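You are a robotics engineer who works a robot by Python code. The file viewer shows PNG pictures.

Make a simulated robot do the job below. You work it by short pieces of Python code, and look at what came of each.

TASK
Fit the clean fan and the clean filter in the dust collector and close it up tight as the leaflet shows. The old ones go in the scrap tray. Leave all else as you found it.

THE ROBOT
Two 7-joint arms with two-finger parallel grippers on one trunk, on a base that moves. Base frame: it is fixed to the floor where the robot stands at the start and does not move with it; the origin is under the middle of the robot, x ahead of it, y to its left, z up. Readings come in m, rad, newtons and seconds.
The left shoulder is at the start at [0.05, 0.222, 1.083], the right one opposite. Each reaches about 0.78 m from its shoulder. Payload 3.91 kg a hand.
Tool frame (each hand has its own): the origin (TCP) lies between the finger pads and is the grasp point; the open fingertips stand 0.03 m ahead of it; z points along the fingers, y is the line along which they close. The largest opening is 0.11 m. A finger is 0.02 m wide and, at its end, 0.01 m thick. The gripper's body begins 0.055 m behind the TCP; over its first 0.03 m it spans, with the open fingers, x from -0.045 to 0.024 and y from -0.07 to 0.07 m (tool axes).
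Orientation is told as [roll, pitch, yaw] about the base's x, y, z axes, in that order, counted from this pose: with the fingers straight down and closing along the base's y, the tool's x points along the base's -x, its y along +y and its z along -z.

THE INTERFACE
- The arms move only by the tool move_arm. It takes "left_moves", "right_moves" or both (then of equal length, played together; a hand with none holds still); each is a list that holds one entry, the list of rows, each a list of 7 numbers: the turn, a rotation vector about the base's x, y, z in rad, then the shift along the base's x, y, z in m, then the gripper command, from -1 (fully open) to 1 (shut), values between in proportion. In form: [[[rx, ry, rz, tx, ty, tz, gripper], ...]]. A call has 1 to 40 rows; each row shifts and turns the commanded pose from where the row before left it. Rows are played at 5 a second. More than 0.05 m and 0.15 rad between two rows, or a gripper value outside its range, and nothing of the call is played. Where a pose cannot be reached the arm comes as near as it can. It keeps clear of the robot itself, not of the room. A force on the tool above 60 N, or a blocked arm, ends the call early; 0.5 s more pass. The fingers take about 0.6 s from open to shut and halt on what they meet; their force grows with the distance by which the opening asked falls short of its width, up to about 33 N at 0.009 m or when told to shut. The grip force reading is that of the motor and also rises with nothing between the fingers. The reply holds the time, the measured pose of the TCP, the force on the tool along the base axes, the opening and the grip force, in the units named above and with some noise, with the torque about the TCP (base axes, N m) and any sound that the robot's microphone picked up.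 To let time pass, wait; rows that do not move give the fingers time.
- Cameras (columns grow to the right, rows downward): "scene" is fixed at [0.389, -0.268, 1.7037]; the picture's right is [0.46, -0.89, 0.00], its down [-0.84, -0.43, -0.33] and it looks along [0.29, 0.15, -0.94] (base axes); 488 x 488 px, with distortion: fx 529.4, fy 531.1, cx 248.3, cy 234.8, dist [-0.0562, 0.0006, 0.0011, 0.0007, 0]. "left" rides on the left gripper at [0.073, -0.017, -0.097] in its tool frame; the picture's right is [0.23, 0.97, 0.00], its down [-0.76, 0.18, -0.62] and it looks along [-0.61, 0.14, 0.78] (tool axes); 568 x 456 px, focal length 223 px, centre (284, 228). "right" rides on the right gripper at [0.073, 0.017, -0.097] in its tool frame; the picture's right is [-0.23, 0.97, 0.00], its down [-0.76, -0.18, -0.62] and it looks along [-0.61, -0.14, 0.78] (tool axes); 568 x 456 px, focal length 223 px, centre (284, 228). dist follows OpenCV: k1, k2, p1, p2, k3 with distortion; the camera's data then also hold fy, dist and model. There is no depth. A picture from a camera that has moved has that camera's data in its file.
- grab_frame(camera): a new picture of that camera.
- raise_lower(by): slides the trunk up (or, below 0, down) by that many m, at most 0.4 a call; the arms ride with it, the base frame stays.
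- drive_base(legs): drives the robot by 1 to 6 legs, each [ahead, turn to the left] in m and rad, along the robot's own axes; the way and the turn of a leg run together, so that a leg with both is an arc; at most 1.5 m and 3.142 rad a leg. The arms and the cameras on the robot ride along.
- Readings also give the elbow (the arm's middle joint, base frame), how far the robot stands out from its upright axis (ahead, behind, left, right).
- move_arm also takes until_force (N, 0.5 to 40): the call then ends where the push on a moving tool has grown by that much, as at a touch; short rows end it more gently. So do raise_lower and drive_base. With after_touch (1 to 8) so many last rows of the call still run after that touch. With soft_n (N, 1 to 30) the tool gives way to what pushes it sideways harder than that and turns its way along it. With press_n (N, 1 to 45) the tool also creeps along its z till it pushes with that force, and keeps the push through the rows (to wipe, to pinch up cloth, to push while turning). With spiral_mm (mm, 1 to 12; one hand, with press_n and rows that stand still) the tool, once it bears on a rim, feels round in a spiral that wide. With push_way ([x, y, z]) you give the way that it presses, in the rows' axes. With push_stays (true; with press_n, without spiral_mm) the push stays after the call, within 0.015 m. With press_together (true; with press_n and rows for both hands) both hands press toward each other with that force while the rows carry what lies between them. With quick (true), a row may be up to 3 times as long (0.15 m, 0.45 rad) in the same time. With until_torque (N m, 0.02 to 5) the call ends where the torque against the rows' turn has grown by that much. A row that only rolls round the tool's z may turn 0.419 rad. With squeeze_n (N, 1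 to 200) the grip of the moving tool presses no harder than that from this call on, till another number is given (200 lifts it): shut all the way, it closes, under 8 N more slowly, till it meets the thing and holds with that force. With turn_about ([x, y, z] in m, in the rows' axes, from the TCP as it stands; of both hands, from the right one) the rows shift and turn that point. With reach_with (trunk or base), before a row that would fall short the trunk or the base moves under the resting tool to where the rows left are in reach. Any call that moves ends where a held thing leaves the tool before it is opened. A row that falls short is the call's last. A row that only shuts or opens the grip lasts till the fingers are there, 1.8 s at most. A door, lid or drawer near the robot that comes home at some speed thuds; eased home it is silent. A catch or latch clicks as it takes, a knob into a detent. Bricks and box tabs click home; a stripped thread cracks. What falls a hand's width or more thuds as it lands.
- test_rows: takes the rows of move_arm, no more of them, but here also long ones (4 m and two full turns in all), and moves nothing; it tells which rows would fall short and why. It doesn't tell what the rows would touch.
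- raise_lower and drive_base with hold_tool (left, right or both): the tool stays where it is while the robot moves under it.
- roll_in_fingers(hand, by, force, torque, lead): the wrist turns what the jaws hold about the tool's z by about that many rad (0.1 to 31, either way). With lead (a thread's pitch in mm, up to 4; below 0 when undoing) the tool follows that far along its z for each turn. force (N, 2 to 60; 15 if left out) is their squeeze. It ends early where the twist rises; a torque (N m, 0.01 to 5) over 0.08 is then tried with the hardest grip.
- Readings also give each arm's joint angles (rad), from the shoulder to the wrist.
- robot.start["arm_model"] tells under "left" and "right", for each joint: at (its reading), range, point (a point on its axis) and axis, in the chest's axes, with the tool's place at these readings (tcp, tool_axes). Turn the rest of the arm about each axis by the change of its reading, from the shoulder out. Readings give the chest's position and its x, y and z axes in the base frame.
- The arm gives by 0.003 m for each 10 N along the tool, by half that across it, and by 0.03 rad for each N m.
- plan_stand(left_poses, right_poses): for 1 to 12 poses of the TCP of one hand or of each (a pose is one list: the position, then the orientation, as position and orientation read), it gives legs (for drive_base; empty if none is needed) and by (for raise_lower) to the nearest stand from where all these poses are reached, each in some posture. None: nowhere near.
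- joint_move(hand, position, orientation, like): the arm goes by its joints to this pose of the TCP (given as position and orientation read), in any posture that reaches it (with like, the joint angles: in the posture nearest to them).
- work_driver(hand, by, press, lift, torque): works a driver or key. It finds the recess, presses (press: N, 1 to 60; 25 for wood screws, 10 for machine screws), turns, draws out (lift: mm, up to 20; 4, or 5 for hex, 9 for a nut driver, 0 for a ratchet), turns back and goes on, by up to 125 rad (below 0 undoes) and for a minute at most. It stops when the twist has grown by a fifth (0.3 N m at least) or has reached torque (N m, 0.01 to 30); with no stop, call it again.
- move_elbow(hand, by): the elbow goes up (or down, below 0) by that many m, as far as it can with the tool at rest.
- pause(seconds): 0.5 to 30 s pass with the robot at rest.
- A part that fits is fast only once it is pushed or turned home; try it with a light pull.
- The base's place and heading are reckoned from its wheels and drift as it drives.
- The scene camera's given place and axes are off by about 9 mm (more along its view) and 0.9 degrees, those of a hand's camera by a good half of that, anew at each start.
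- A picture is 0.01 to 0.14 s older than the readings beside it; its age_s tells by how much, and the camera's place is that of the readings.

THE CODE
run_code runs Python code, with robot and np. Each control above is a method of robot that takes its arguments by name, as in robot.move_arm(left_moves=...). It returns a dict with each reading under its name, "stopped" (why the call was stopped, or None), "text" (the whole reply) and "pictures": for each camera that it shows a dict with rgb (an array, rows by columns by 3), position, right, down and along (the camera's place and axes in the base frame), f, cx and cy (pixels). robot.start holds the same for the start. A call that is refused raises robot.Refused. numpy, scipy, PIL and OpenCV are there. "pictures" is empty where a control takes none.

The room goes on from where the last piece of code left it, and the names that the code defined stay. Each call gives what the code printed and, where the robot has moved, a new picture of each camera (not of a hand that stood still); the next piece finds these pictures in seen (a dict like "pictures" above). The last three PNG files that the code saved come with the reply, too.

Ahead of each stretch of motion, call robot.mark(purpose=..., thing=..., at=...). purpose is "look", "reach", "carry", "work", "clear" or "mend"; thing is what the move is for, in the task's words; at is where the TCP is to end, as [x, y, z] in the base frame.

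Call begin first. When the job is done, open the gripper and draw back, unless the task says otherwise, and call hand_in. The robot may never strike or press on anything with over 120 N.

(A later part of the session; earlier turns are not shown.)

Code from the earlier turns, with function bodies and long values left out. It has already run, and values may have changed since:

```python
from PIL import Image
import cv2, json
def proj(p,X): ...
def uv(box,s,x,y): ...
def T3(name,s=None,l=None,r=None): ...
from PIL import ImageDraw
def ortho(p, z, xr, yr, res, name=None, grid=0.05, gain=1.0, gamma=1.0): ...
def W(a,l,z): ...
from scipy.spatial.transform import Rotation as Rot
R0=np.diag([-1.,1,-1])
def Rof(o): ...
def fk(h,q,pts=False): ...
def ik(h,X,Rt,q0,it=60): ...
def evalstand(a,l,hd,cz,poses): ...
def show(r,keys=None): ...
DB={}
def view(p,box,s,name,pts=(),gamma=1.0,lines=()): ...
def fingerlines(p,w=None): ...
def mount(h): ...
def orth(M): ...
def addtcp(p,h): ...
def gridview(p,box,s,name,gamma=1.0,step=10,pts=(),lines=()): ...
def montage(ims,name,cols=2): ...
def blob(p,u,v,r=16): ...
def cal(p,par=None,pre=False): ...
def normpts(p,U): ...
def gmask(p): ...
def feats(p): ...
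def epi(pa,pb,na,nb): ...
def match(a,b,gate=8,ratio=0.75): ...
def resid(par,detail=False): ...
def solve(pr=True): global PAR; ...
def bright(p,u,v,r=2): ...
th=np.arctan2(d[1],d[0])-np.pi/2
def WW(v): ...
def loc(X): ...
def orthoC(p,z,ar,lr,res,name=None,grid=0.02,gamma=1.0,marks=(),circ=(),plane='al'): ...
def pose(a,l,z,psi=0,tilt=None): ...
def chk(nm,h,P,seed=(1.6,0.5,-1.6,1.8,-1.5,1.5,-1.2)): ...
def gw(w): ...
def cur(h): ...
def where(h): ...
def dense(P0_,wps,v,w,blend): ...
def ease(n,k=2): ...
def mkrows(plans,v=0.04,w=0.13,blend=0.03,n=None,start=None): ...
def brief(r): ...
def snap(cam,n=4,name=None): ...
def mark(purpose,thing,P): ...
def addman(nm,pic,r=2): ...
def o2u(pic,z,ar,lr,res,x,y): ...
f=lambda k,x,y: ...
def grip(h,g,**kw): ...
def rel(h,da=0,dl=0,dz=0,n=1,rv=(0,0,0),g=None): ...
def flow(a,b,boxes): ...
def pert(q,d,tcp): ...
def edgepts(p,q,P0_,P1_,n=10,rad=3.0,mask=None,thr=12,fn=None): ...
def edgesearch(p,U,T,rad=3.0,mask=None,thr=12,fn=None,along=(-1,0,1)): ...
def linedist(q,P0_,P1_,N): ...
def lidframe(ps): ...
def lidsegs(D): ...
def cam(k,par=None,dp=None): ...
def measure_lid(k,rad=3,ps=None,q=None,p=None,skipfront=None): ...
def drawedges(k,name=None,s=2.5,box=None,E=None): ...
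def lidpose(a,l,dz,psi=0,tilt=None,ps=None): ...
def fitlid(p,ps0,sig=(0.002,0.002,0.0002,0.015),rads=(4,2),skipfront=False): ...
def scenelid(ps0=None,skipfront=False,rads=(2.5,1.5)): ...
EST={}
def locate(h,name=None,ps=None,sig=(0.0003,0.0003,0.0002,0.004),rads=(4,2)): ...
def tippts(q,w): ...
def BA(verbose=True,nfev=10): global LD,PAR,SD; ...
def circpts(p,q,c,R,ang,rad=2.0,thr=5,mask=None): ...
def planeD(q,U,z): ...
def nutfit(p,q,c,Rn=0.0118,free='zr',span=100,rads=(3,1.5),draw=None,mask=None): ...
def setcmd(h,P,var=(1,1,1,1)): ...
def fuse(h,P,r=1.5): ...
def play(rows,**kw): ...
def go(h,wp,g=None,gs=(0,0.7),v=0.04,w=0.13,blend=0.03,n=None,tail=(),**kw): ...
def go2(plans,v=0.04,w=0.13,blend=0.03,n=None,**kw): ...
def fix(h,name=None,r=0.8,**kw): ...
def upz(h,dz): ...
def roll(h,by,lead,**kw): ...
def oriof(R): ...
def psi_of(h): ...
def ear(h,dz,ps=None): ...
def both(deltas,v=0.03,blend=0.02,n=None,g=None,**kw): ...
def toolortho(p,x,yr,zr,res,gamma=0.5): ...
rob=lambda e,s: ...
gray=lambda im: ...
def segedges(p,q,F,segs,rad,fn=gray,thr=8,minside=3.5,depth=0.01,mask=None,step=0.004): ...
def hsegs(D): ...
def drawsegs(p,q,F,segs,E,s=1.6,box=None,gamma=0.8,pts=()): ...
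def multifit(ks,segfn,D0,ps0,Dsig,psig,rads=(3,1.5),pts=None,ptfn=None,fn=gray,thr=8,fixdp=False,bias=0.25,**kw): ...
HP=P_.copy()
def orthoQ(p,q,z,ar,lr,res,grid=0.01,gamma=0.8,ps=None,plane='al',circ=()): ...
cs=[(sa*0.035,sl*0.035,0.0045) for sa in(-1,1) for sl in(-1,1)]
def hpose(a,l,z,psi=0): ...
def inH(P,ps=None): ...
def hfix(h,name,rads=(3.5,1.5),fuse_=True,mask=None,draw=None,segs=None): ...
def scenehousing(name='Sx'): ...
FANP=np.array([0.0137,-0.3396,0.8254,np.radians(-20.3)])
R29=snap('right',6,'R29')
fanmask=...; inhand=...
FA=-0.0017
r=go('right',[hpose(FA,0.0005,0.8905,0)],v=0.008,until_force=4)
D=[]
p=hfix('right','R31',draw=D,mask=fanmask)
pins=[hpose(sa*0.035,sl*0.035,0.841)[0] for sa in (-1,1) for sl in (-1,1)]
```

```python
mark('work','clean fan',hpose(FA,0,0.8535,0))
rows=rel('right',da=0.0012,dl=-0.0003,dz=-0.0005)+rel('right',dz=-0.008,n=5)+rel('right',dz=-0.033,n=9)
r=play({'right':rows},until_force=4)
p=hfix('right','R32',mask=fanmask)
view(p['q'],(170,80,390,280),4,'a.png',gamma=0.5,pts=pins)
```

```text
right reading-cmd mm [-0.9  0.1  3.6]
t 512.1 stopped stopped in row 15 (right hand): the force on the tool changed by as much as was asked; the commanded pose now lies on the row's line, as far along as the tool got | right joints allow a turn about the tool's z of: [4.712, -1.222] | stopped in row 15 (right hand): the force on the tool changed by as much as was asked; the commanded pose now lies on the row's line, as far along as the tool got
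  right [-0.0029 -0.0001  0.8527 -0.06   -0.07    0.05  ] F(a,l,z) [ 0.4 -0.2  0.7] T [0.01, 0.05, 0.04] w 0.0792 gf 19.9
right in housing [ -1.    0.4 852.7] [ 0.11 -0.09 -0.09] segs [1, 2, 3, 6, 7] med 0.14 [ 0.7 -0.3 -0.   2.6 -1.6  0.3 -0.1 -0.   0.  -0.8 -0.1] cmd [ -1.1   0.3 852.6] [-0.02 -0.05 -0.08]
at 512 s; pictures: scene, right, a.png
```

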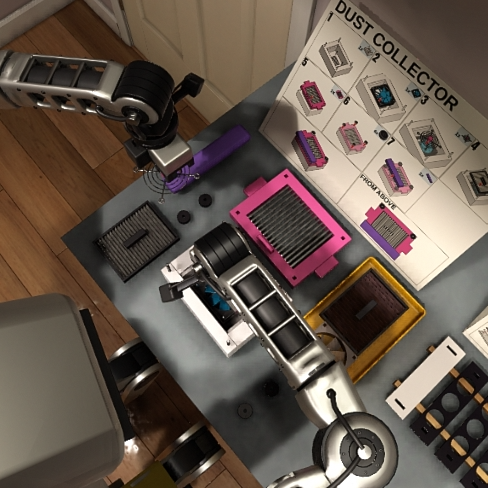

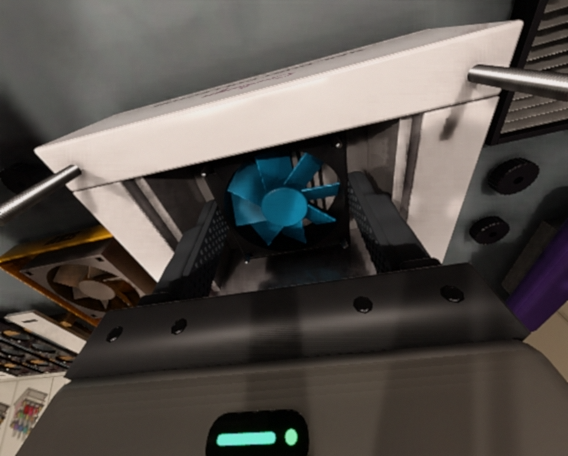

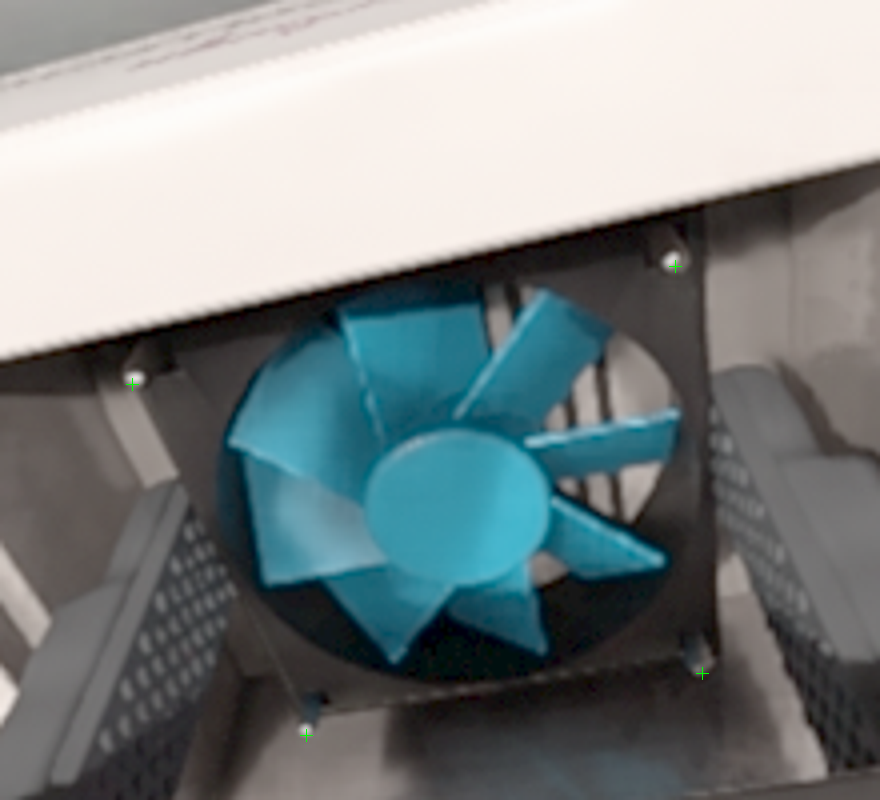

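```python
mark('clear','clean fan',pose(0.159,-0.19,0.96,-90))
r=grip('right',gw(0.086))
r=go('right',[upz('right',0.05),upz('right',0.10),pose(0.159,-0.19,0.96,-90)],g=gw(0.058),gs=(0.5,1),v=0.035,w=0.145,blend=0.015)
S9=snap('scene',6,'S9'); P_=scenehousing()
L33=snap('left',5,'L33')
eye=[(sa*0.035,sl*0.035,0.0045) for sa in(-1,1) for sl in(-1,1)]
montage([orthoQ(S9,cam('S9'),0.8322,(-0.05,0.05),(-0.065,0.065),0.0002,circ=[(a,l,0.002) for a,l,_ in cs])]+[inhand(DB[k],0.0322,(-0.05,0.05),(-0.05,0.05),0.0002,circ=eye,gamma=0.7) for k in ('L30','L33')],'a.png',3)
```

```text
t 512.7 stopped None | left_mean force: [0.08, 0.13, -0.6] | right_mean force: [-0.11, -0.22, 0.18] | right joints allow a turn about the tool's z of: [4.712, -1.222]
  right [-0.0029 -0.0001  0.8527 -0.05   -0.05    0.05  ] F(a,l,z) [ 0.2 -0.1  0.4] T [-0.02, 0.02, 0.02] w 0.0863 gf 0.0
   right reading-cmd mm [-1.4  1.2 -0.9]
t 516.6 stopped None | right joints allow a turn about the tool's z of: [3.84, -2.094]
  right [  0.1576  -0.1888   0.9591  -0.02     0.08   -89.99  ] F(a,l,z) [-0.4  0.5  0.4] T [0.01, 0.01, 0.04] w 0.0583 gf 0.1
dims [67.8 88.  48.1 63. ] +- [0. 0. 0. 0.] pose [ -1.2  -0.7 858.9   2.3] +- [0.2 0.3 0.1 4. ]
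   Sx 4 0.05 bias 0.0 [] [0. 0. 0. 0. 0. 0.]
at 517 s; pictures: scene, right, a.png
```

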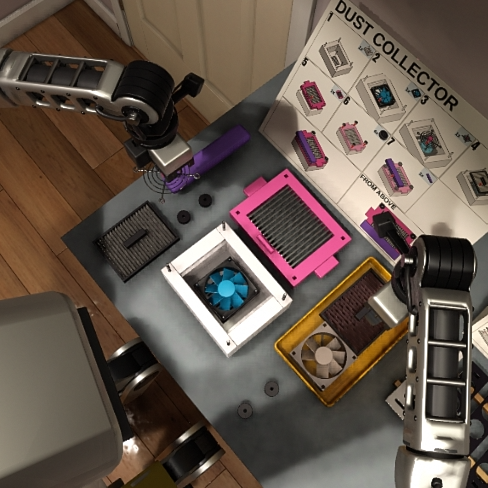

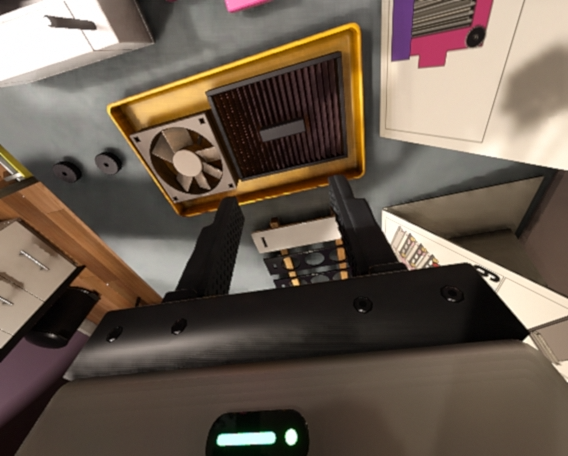

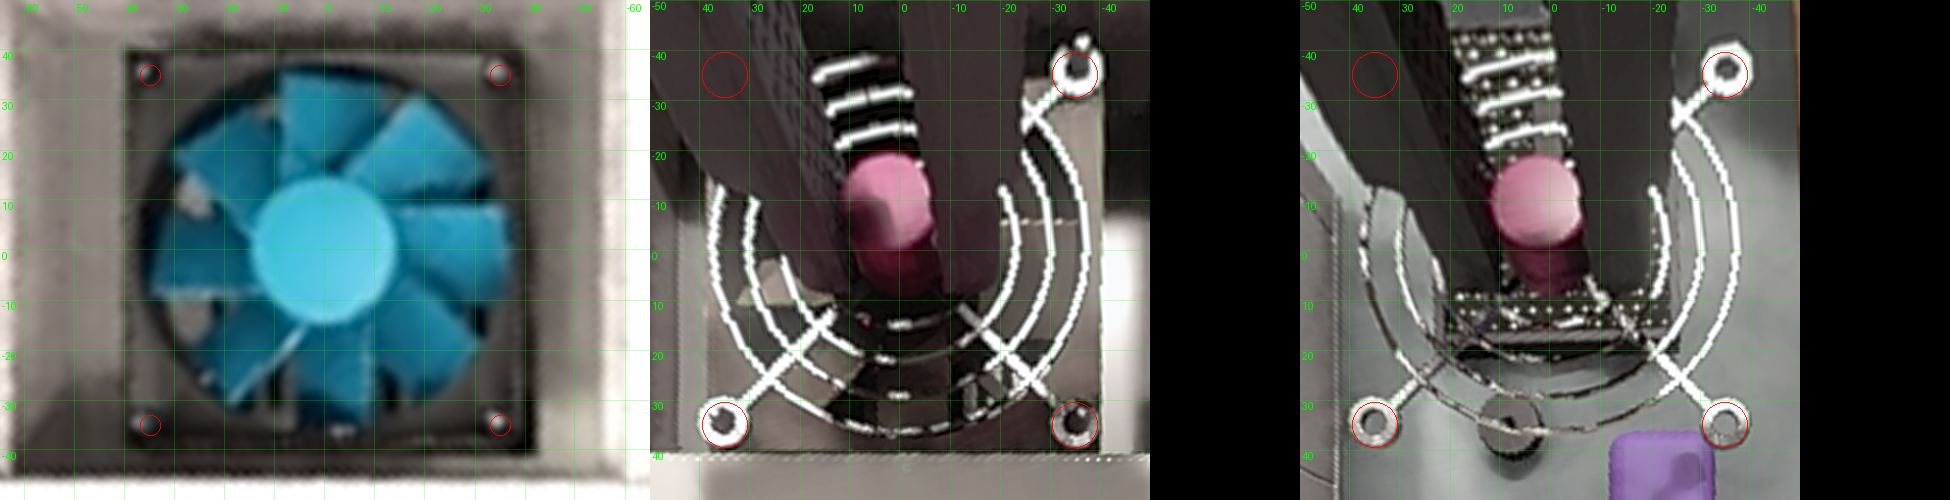

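```python
mark('carry','fan guard',hpose(0,-0.0003,0.8656,180))
r=go('left',[hpose(0,-0.0003,0.955,180),hpose(0,-0.0003,0.893,180)],v=0.035,blend=0.018)
p=hfix('left','L34')
r=go('left',[hpose(0,-0.0003,0.8785,180)],v=0.007,until_force=3)
D=[]; p=hfix('left','L35',draw=D)
pins=[hpose(sa*0.035,sl*0.035,0.841)[0] for sa in (-1,1) for sl in (-1,1)]
montage([view(p['q'],(200,100,390,270),5,None,gamma=0.6,pts=pins),D[0]],'a.png')
```

```text
left reading-cmd mm [-0.2  1.5 -0.2]
t 519.0 stopped None | left joints allow a turn about the tool's z of: [4.363, -1.571]
  left [ -0.0014   0.0007   0.8928   0.08    -0.03   179.8   ] F(a,l,z) [-0.1 -1.  -0.7] T [-0.02, 0.0, 0.02] w 0.0166 gf 19.2
left in housing [ -0.7   1.3 891.7] [ -0.01  -0.07 179.65] segs [0, 2, 3, 5, 6, 7] med 0.1 [-0.3  0.3 -1.   1.7  0.1  0.3  0.  -0.   0.1 -0.7 -0.1] cmd [ -0.   -0.1 893. ] [  0.01  -0.   179.95]
   left reading-cmd mm [-0.3  0.7  1.3]
t 520.3 stopped None | left joints allow a turn about the tool's z of: [4.363, -1.571]
  left [  -0.0014    0.        0.8798    0.06     -0.11   -179.63  ] F(a,l,z) [0.1 0.9 0.1] T [-0.02, -0.01, 0.02] w 0.0166 gf 20.2
left in housing [ -0.2   0.  878.7] [   0.02   -0.09 -179.82] segs [0, 2, 3, 5, 6, 7] med 0.12 [-0.1 -0.4 -1.   0.5 -0.5  0.1 -0.   0.   0.1 -0.1 -0.1] cmd [ -0.   -0.2 878.6] [   0.01   -0.01 -179.98]
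at 520 s; pictures: scene, left, a.png
```

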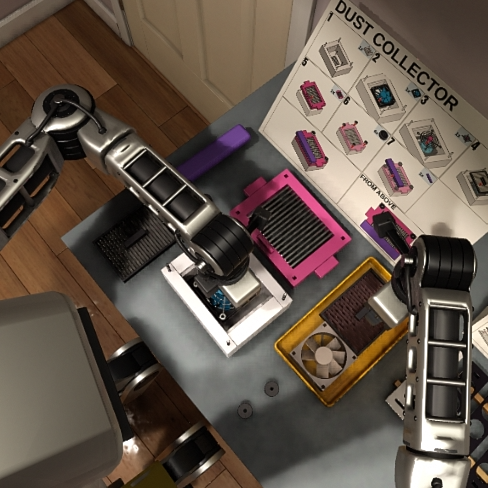

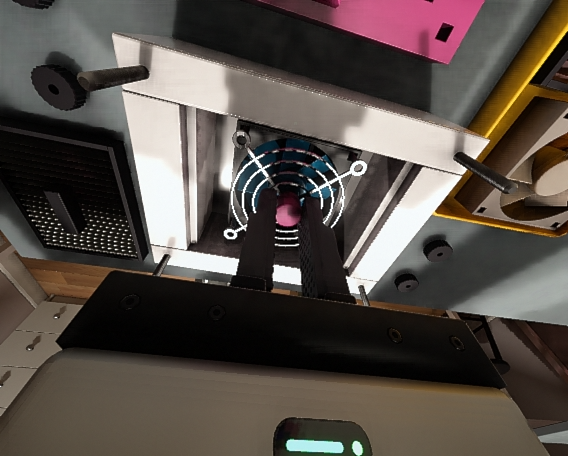

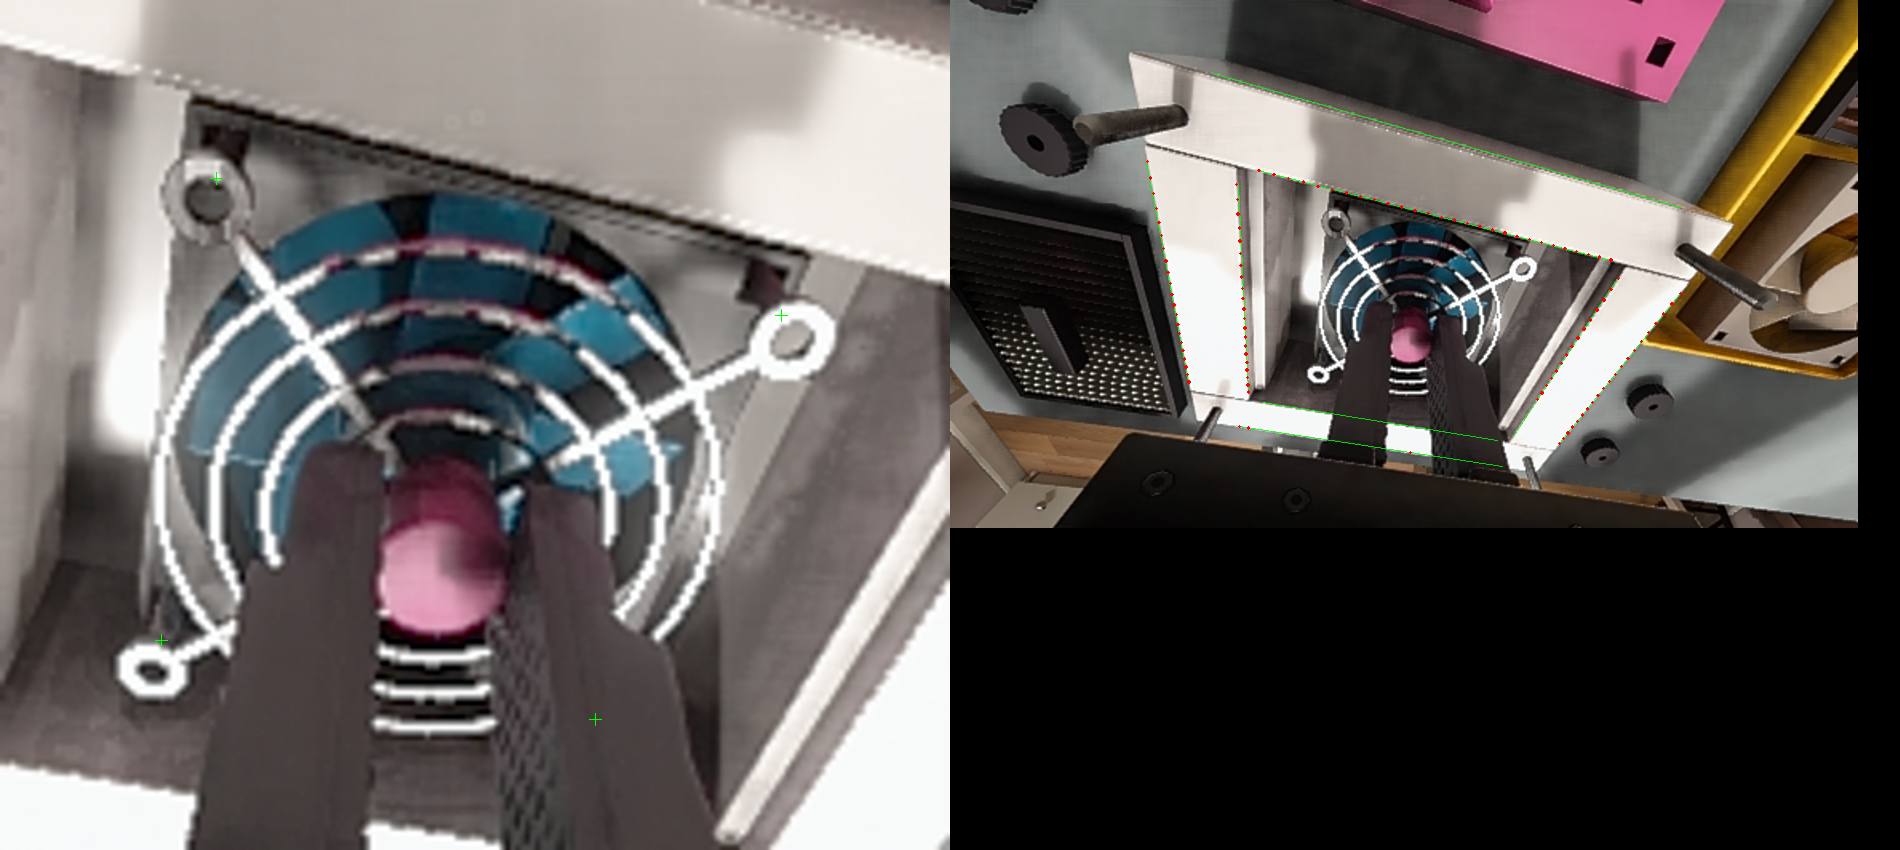

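```python
mark('work','fan guard',hpose(0,-0.0003,0.8656,180))
r=play({'left':rel('left',dz=-0.018,n=10)},until_force=3)
p=hfix('left','L36')
montage([view(DB[k]['q'],(200,100,390,270),5,None,gamma=0.6,pts=pins) for k in ('L30','L36')],'a.png')
```

```text
left reading-cmd mm [0.  1.1 5.7]
t 522.8 stopped stopped in row 10 (left hand): the force on the tool changed by as much as was asked; the commanded pose now lies on the row's line, as far along as the tool got | left joints allow a turn about the tool's z of: [4.363, -1.571] | stopped in row 10 (left hand): the force on the tool changed by as much as was asked; the commanded pose now lies on the row's line, as far along as the tool got
  left [  -0.0012    0.0005    0.8664   -0.01     -0.12   -179.62  ] F(a,l,z) [-0.6  0.4  0.6] T [0.01, -0.03, 0.02] w 0.0166 gf 19.0
left in housing [  0.6   0.  865.6] [  -0.04   -0.15 -179.8 ] segs [2, 3, 5, 6, 7] med 0.11 [ 0.2 -0.9 -0.7  0.6  0.3  0.1 -0.1  0.1  0.  -0.3 -0.1] cmd [ -0.1   0.  866.2] [   0.     -0.05 -179.92]
at 523 s; pictures: scene, left, a.png
```

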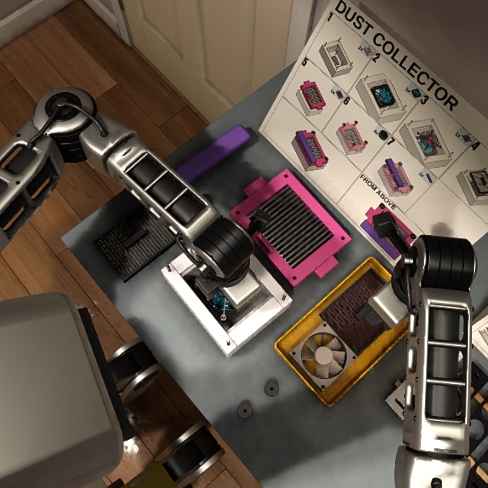

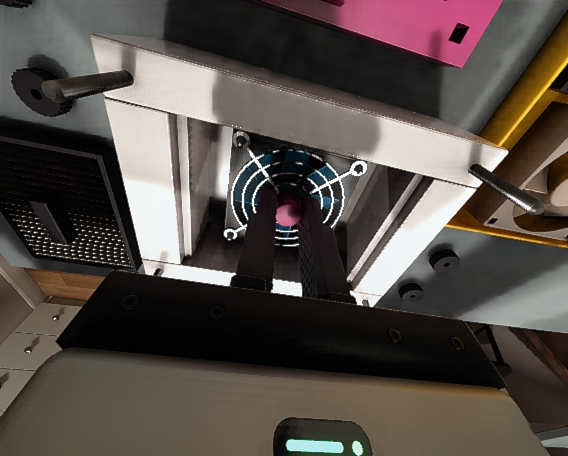

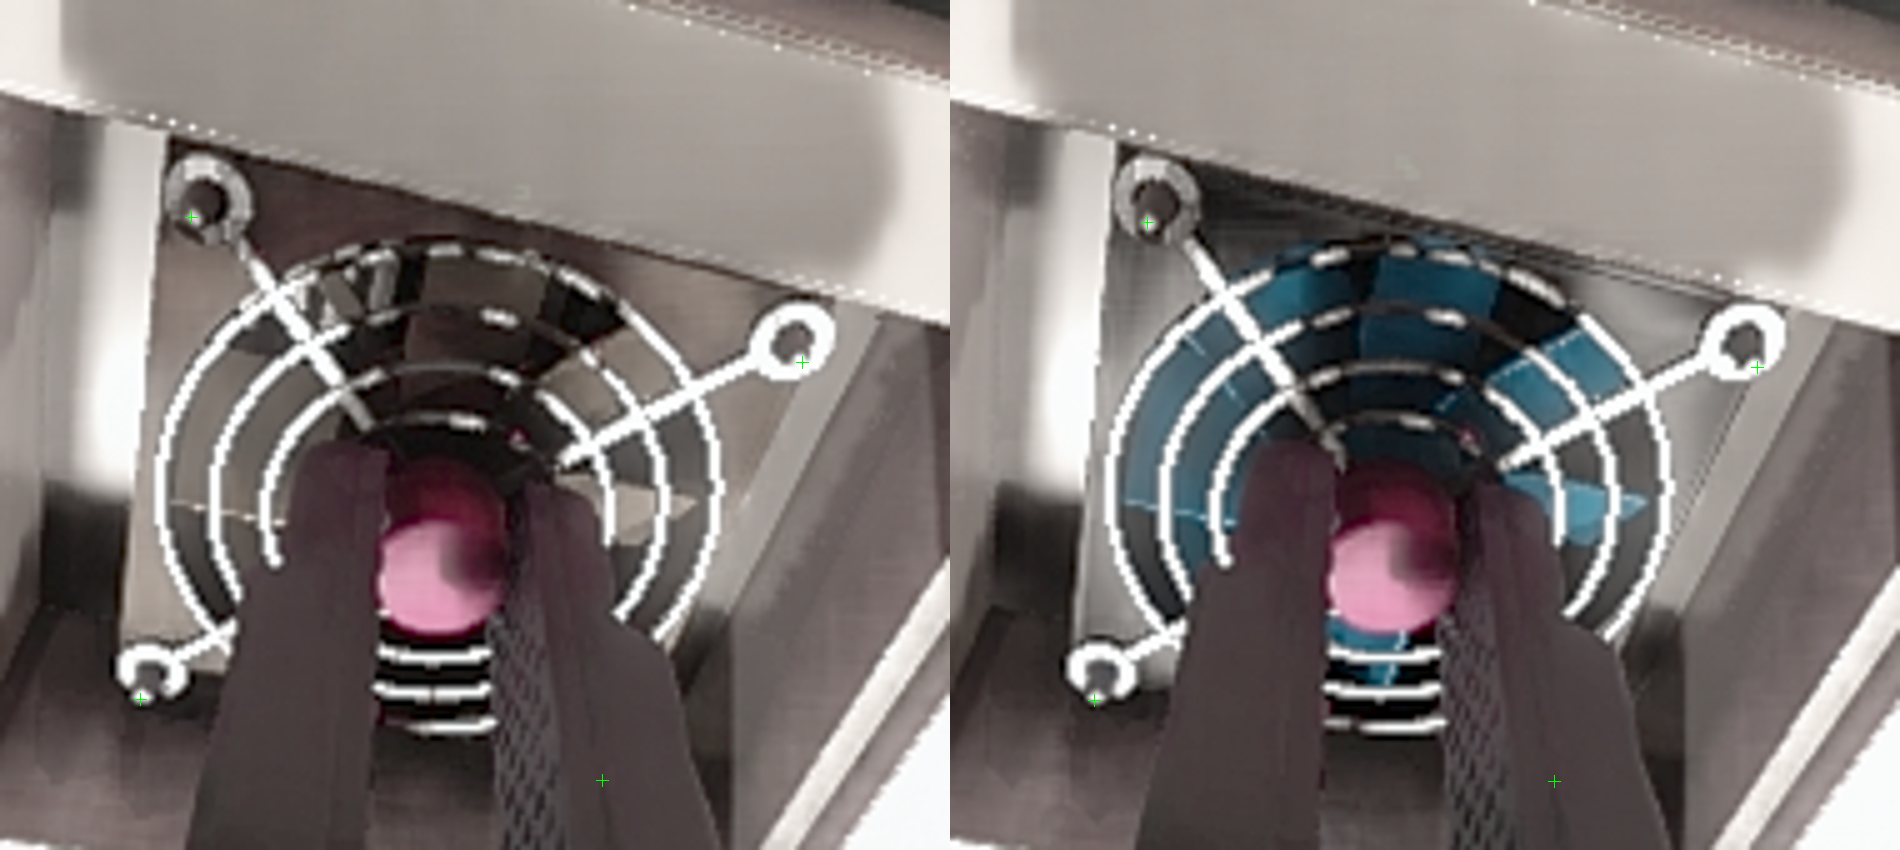

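```python
def fsegs(D):
    Fa,Fl,ha,hl,hz=D[:5]; S_=[]
    for s in (-1,1):
        S_+=[((s*Fa,-0.042,0),(s*Fa,0.042,0),(s,0,0)),((-0.056,s*Fl,0),(0.056,s*Fl,0),(0,s,0)),((s*ha,-0.0035,hz),(s*ha,0.0035,hz),(s,0,0)),((-0.018,s*hl,hz),(0.018,s*hl,hz),(0,s,0))]
    return S_
FD=np.array([0.0615,0.0465,0.0215,0.0056,0.011]); FP=np.array([-0.068,0.1735,0.8150,0.018])
g05=lambda im:255*(im.mean(2)/255)**0.5
ks=['S9','L16','L17','L19','L22','nNL','L25']
D_,P_,dp,QE=multifit(ks,fsegs,FD,FP,np.array([0.001,0.001,0.001,0.0005,0.002]),np.array([0.002,0.002,0.001,0.02]),rads=(3,1.5),fn=g05,thr=5,minside=3,depth=0.012,step=0.003)
def around(q,X,w=110,h=90):
    u=proj(q,X).round().astype(int); x0=int(np.clip(u[0]-w,0,q['rgb'].shape[1]-2*w)); y0=int(np.clip(u[1]-h,0,q['rgb'].shape[0]-2*h)); return (x0,y0,x0+2*w,y0+2*h)
montage([drawsegs(DB[k],QE[k][0],lidframe(P_),fsegs(D_),QE[k][1],box=around(QE[k][0],WW(P_[:3])),s=2.8,gamma=0.5) for k in ks if k!='L16'],'a.png',3)
```

```text
dims [61.7 46.6 21.1  5.1 11.7] +- [0.2 0.2 0.2 0.1 0.2] pose [-68.  173.2 814.4  25.5] +- [0.2 0.3 0.5 1.5]
   S9 4 0.33 bias 0.2 [] [ 0. -0. -0. -0. -0.  0.]
   L16 4 0.13 bias 0.27 [] [ 0.4 -0.   0.1  0.4 -0.  -0.5]
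   L17 5 0.07 bias -0.01 [] [ 0.1 -0.1  0.9  0.7  0.2 -0.7]
   L19 6 0.1 bias -0.17 [] [ 0.5 -0.  -1.4 -0.3 -1.5  0.2]
   L22 5 0.08 bias -0.11 [] [ 0.6 -0.6 -0.7 -0.3 -0.7  0. ]
   nNL 6 0.08 bias 0.19 [] [ 0.4 -0.7  0.5  0.2 -1.   0. ]
   L25 6 0.19 bias -0.04 [] [-0.6 -0.5  0.6 -0.5  1.4  0.4]
at 523 s; pictures: a.png
```

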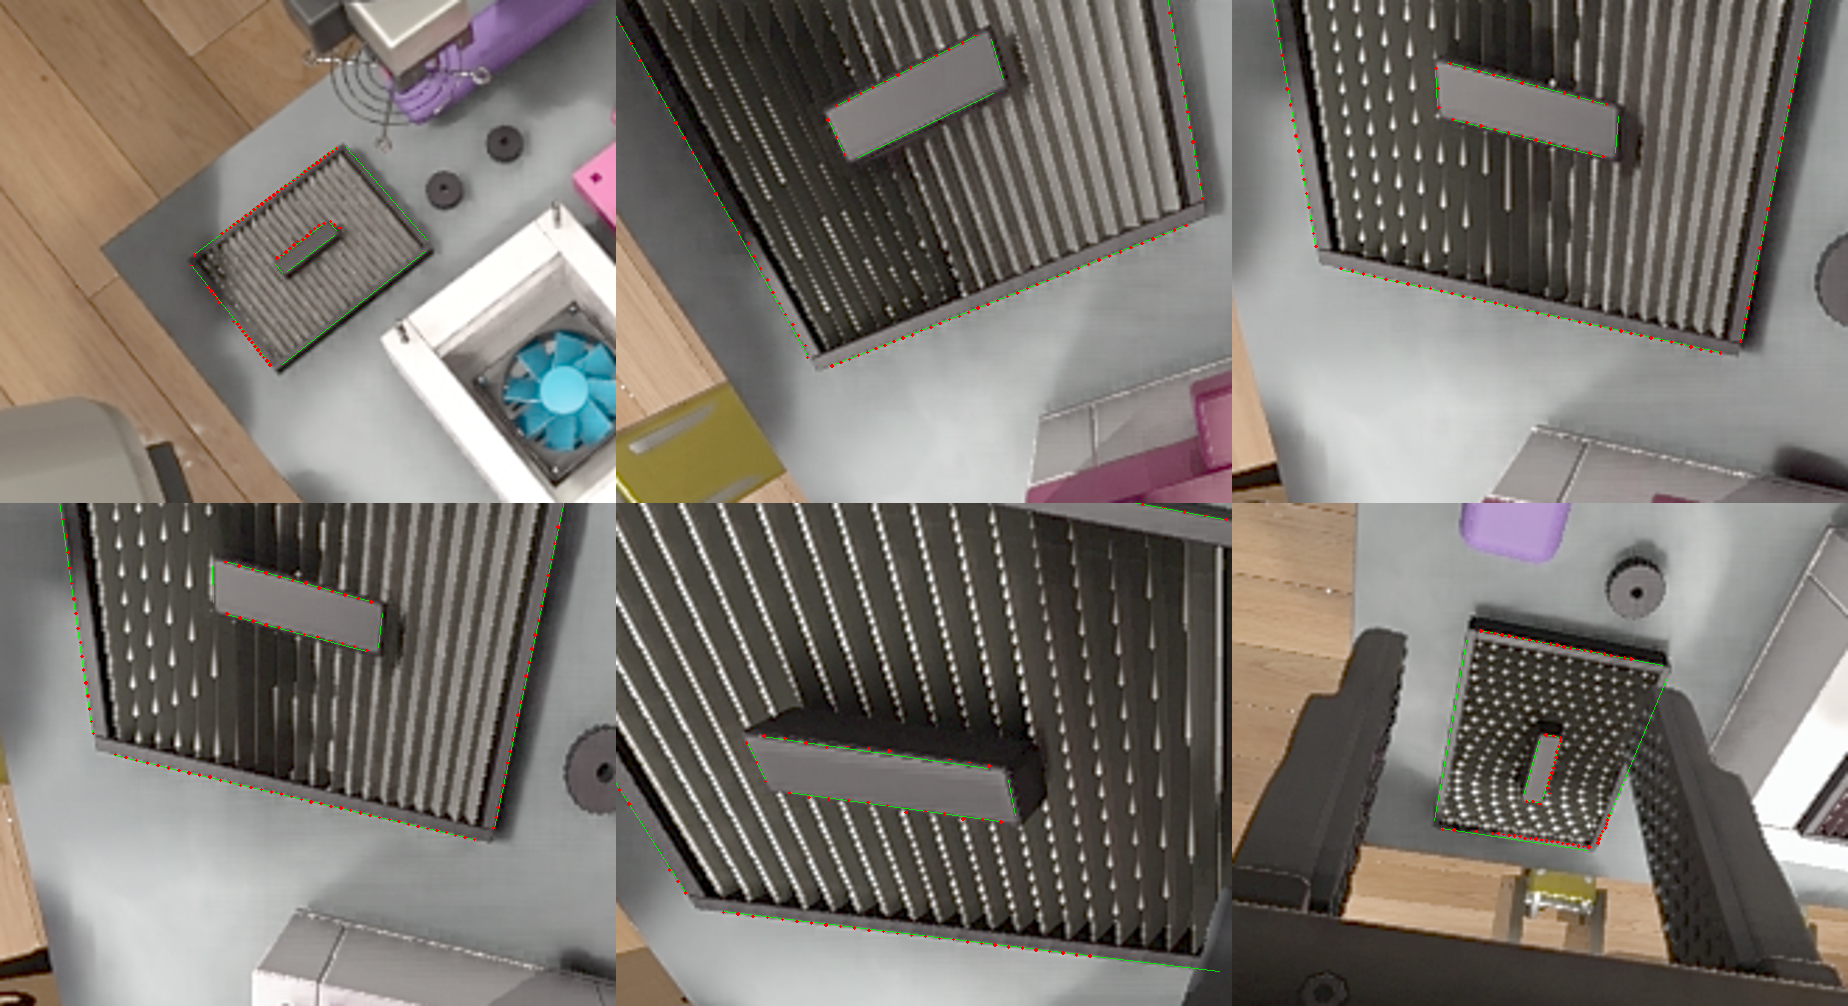

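```python
FD=D_.copy(); FP=P_.copy()
mark('clear','fan guard',hpose(0,0,0.94,180))
r=grip('left',gw(0.028))
mark('reach','clean filter',lidpose(0,0,0.032,180,ps=FP))
r=go('left',[upz('left',0.085),lidpose(0,0,0.135,180,ps=FP),lidpose(0,0,0.055,180,ps=FP)],g=gw(0.026),v=0.035,blend=0.02)
S10=snap('scene',6,'S10'); L37=snap('left',5,'L37')
def ffix(h,name,ps,sig=(0.0003,0.0003,0.0002,0.003),rads=(3,1.5),**kw):
    D_,P_,dp,QE=multifit([name],fsegs,FD,ps,np.full(5,0.00005),np.array(sig),rads=rads,fn=g05,thr=5,minside=3,depth=0.012,step=0.003,bias=0.15,**kw)
    p=DB[name]; X=p['tcp']+dp[name][:3]; R=Rot.from_rotvec(dp[name][3:]).as_matrix()@p['Rt']
    Rl=Rot.from_euler('z',th+P_[3]).as_matrix(); rel_=Rl.T@(X-WW(P_[:3])); e=Rot.from_matrix(Rl.T@R@R0.T).as_euler('xyz',degrees=True); print('hand in filter frame',(rel_*1000).round(1),e.round(2))
    return rel_,e,drawsegs(p,QE[name][0],lidframe(P_),fsegs(D_),QE[name][1],gamma=0.5)
rel_,e,im=ffix('left','L37',FP)
montage([im,orthoQ(S10,cam('S10'),0.8335,(-0.05,0.05),(-0.065,0.065),0.0002,circ=cs)],'a.png')
```

```text
t 523.8 stopped None | left_mean force: [-0.16, 0.06, 0.1] | right_mean force: [-0.37, 0.06, 0.13] | left joints allow a turn about the tool's z of: [4.363, -1.571]
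  left [  -0.001    -0.0019    0.8672   -0.12     -0.12   -179.66  ] F(a,l,z) [ 0.4  0.2 -0.2] T [0.01, 0.01, -0.01] w 0.0287 gf 0.0
   left reading-cmd mm [ 0.2 -2.2 -0.1]
t 526.9 stopped None | left joints allow a turn about the tool's z of: [4.189, -1.745]
  left [  -0.0678    0.171     0.8693    0.01     -0.2    -178.56  ] F(a,l,z) [ 0.3  0.1 -0.1] T [0.01, -0.04, 0.02] w 0.0263 gf 0.1
dims [61.7 46.7 21.1  5.1 11.7] +- [0. 0. 0. 0. 0.] pose [-68.  173.2 814.4  24.5] +- [0.3 0.3 0.2 2.4]
   L37 5 0.2 bias -0.02 [] [-0.6 -0.2 -0.3  0.4  1.1  0.5]
hand in filter frame [-0.4 -2.7 54.6] [   0.01   -0.27 -179.93]
at 527 s; pictures: scene, left, a.png
```

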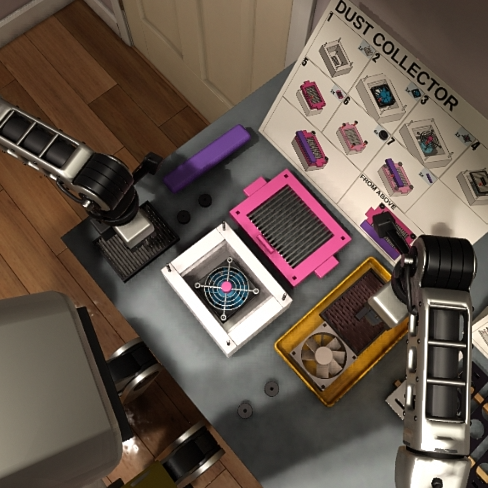

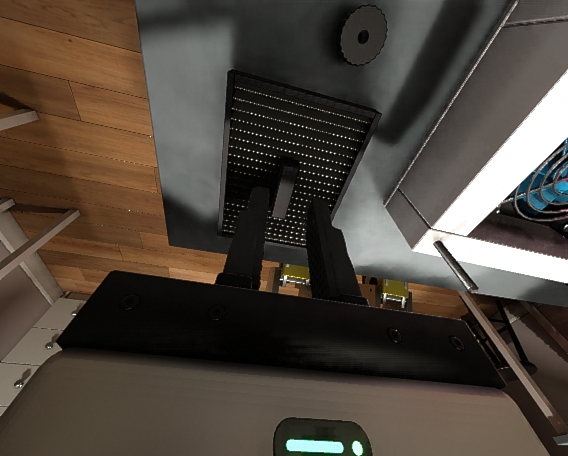

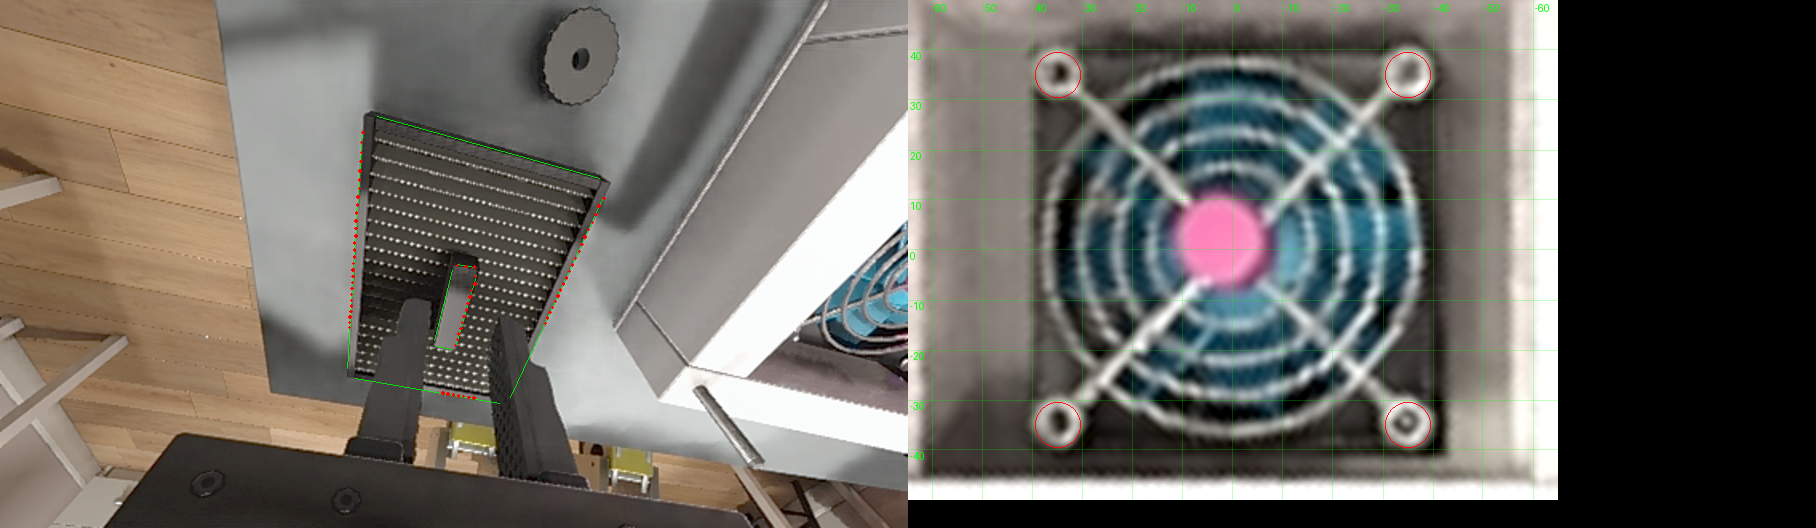

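```python
r=go('left',[lidpose(0,0.0008,0.032,180,ps=FP)],g=gw(0.022),v=0.011,until_force=3)
r=grip('left',1.0,squeeze_n=24)
mark('carry','clean filter',hpose(0,0,0.897,90))
r=go('left',[upz('left',0.115),hpose(-0.01,0.03,0.965,105),hpose(0,0,0.955,90),hpose(0,0,0.918,90)],v=0.035,w=0.145,blend=0.018)
def filtmask(p):
    m=gmask(p); V=[p['tcp']+p['Rt']@np.array([x,y,z]) for x in(-0.064,0.064) for y in(-0.049,0.049) for z in (0.03,0.048)]
    cv2.fillConvexPoly(m,cv2.convexHull(np.int32(proj(cal(p),np.array(V)))),0); return m
D=[]; p=hfix('left','L38',draw=D,mask=filtmask)
t=loc(p['tcp']); rel_,e,im=ffix('left','L38',np.r_[t[0],t[1],t[2]-0.032,HP[3]+np.pi/2],sig=(0.003,0.003,0.0015,0.03))
montage(D+[im],'a.png')
```

```text
left reading-cmd mm [ 0.4  1.6 -0.8]
t 528.5 stopped None | left joints allow a turn about the tool's z of: [4.189, -1.745]
  left [  -0.0677    0.1756    0.8456    0.19     -0.02   -178.66  ] F(a,l,z) [-0.6 -0.1 -0.3] T [0.0, 0.01, 0.02] w 0.0228 gf 0.0
t 529.4 stopped None | left_mean force: [0.01, 0.28, -0.19] | right_mean force: [-0.4, -0.17, 0.18] | left joints allow a turn about the tool's z of: [4.189, -1.745]
  left [  -0.0677    0.1755    0.8457    0.23     -0.     -178.68  ] F(a,l,z) [-0.1  0.1  0.3] T [0.01, 0.02, -0.01] w 0.0112 gf 22.3
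   left reading-cmd mm [0.1 2.  0.8]
t 533.3 stopped None | left joints allow a turn about the tool's z of: [2.793, -3.142]
  left [-0.001   0.0016  0.9188 -0.03   -0.11   90.2   ] F(a,l,z) [ 0.3 -0.1 -1.3] T [0.0, -0.01, 0.03] w 0.0112 gf 22.2
left in housing [  0.1   1.1 918.3] [-0.04 -0.08 90.04] segs [0, 2, 3, 4] med 0.14 [-0.4 -0.7 -0.5 -0.4 -0.   0.2  0.   0.1  0.  -0.5 -0.1] cmd [  0.    0.3 918.2] [-0.   -0.02 90.  ]
dims [61.7 46.6 21.1  5.1 11.7] +- [0.  0.  0.  0.  0.1] pose [  -0.7    2.4  886.4 1577.8] +- [0.9 0.9 0.8 2.9]
   L38 3 0.11 bias -0.0 [] [-0.1 -0.1  0.1  0.   0.1 -0. ]
hand in filter frame [-0.9  0.3 32.5] [-0.02 -0.11 -0.21]
at 533 s; pictures: scene, left, a.png
```

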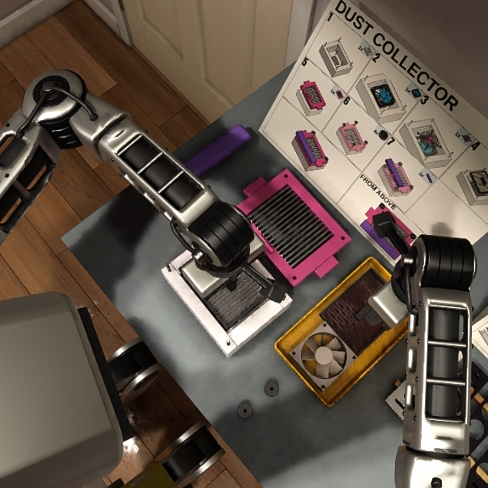

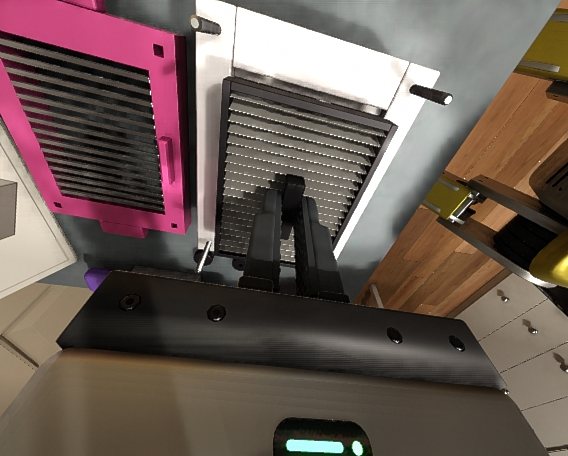

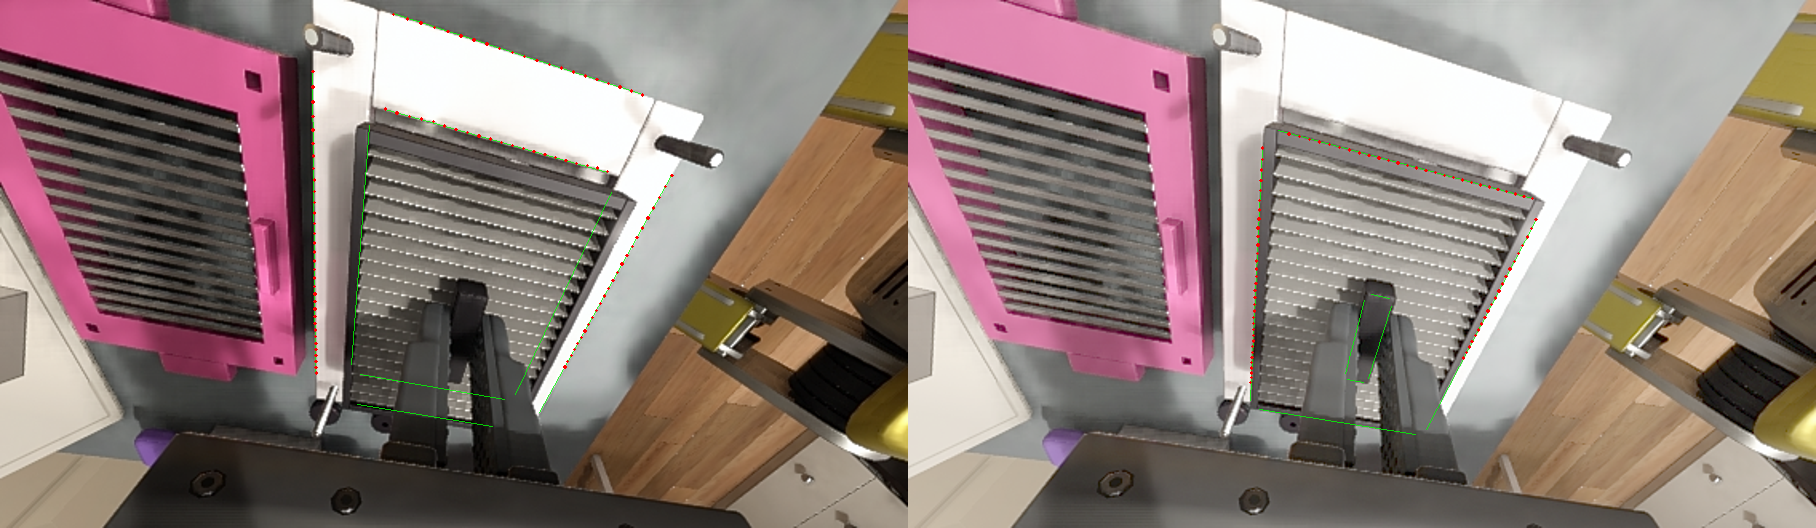

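```python
mark('work','clean filter',hpose(-0.0003,-0.0009,0.8975,90))
r=go('left',[hpose(-0.0003,-0.001,0.9085,89.8)],v=0.005,until_force=3)
p=hfix('left','L39',mask=filtmask); e=inH(EST['left'])[0]/1000-np.array([-0.0003,-0.0009,0]); print(e)
if abs(e[0])<0.0012 and abs(e[1])<0.0012:
    r=play({'left':rel('left',da=-0.5*e[0],dl=-0.5*e[1],dz=-0.001)+rel('left',dz=-0.015,n=8)},until_force=4)
    D=[]; p=hfix('left','L40',draw=D,mask=filtmask); montage(D,'a.png',1)
```

```text
left reading-cmd mm [-0.2 -0.6  0.3]
t 534.5 stopped None | left joints allow a turn about the tool's z of: [2.793, -3.142]
  left [-0.0017 -0.0021  0.9088 -0.04   -0.1    89.73  ] F(a,l,z) [ 0.7 -0.  -1. ] T [0.03, -0.03, 0.0] w 0.0112 gf 22.6
left in housing [ -0.8  -2.3 908.4] [-0.04 -0.1  89.57] segs [0, 3, 4] med 0.06 [-0.5 -0.5 -0.4  0.1  0.   0.3  0.   0.1  0.  -0.6  0.1] cmd [ -0.3  -1.1 908.5] [-0.01 -0.01 89.77]
[-0.0005 -0.0014  0.9084]
at 535 s; pictures: scene, left
```

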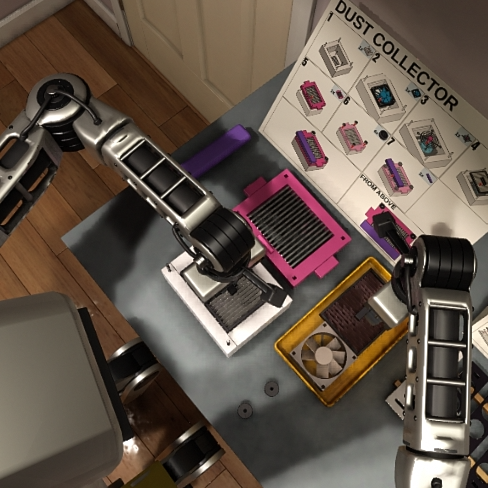

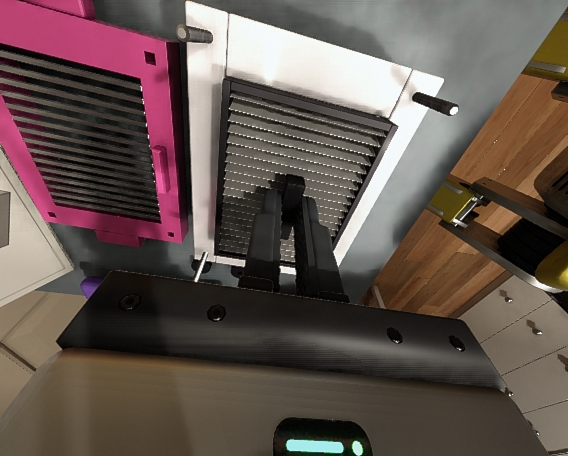

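```python
r=play({'left':rel('left',da=0.0003,dl=0.0007,dz=-0.001,rv=(0,0,0.002))+rel('left',dz=-0.015,n=8)},until_force=4)
D=[]; p=hfix('left','L40',draw=D,mask=filtmask); montage(D,'a.png',1)
```

```text
left reading-cmd mm [-0.7 -1.5 14.4]
t 535.8 stopped stopped in row 4 (left hand): the force on the tool changed by as much as was asked; the commanded pose now lies on the row's line, as far along as the tool got | left joints allow a turn about the tool's z of: [2.793, -2.967] | stopped in row 4 (left hand): the force on the tool changed by as much as was asked; the commanded pose now lies on the row's line, as far along as the tool got
  left [-0.002  -0.0026  0.9069  0.16    0.23   89.75  ] F(a,l,z) [ 0.2 -0.7  0.3] T [-0.06, 0.0, 0.03] w 0.0112 gf 22.0
left in housing [ -0.5  -2.2 905.9] [ 0.15  0.21 89.6 ] segs [0, 3, 4] med 0.07 [ 0.2 -0.2 -0.9  0.3 -0.3  0.3 -0.   0.   0.  -0.6  0.1] cmd [ -0.3  -1.  906.6] [ 0.03  0.04 89.76]
at 536 s; pictures: scene, a.png
```

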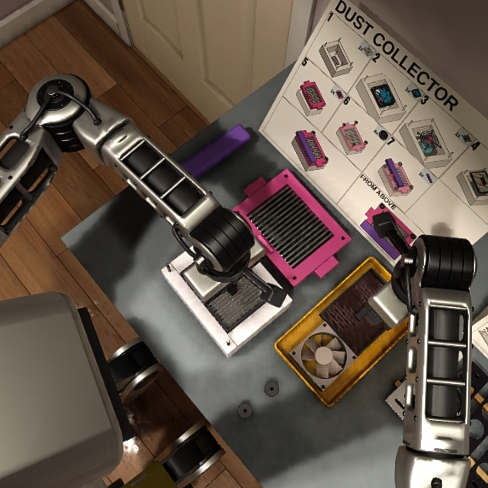

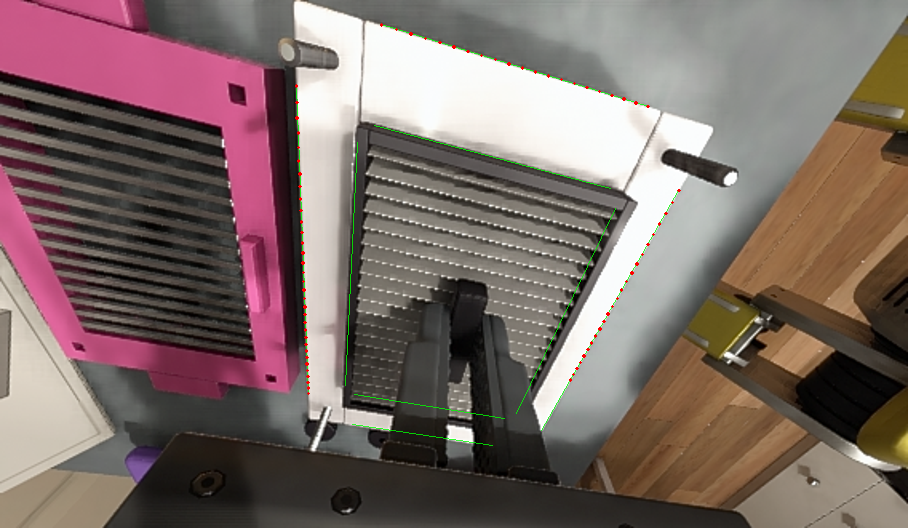

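```python
r=play({'left':rel('left',dl=0.0015,dz=0.0005)+rel('left',dz=-0.0135,n=8)},until_force=4)
D=[]; p=hfix('left','L41',draw=D,mask=filtmask); montage(D,'a.png',1)
```

```text
left reading-cmd mm [ 0.1 -0.4  6.5]
t 538.0 stopped stopped in row 9 (left hand): the force on the tool changed by as much as was asked; the commanded pose now lies on the row's line, as far along as the tool got | left joints allow a turn about the tool's z of: [2.793, -3.142] | stopped in row 9 (left hand): the force on the tool changed by as much as was asked; the commanded pose now lies on the row's line, as far along as the tool got
  left [-0.0014 -0.0007  0.8996  0.02    0.12   89.78  ] F(a,l,z) [ 0.5 -0.2  0.5] T [0.03, -0.1, -0.01] w 0.0112 gf 22.3
left in housing [ -0.5  -0.4 898.6] [ 0.02  0.1  89.57] segs [0, 3, 4] med 0.07 [-0.3  0.  -0.9  0.4 -0.2 -0.   0.   0.   0.   0.   0.1] cmd [ -0.3   0.  899.4] [ 0.06  0.11 89.66]
at 538 s; pictures: scene, left, a.png
```

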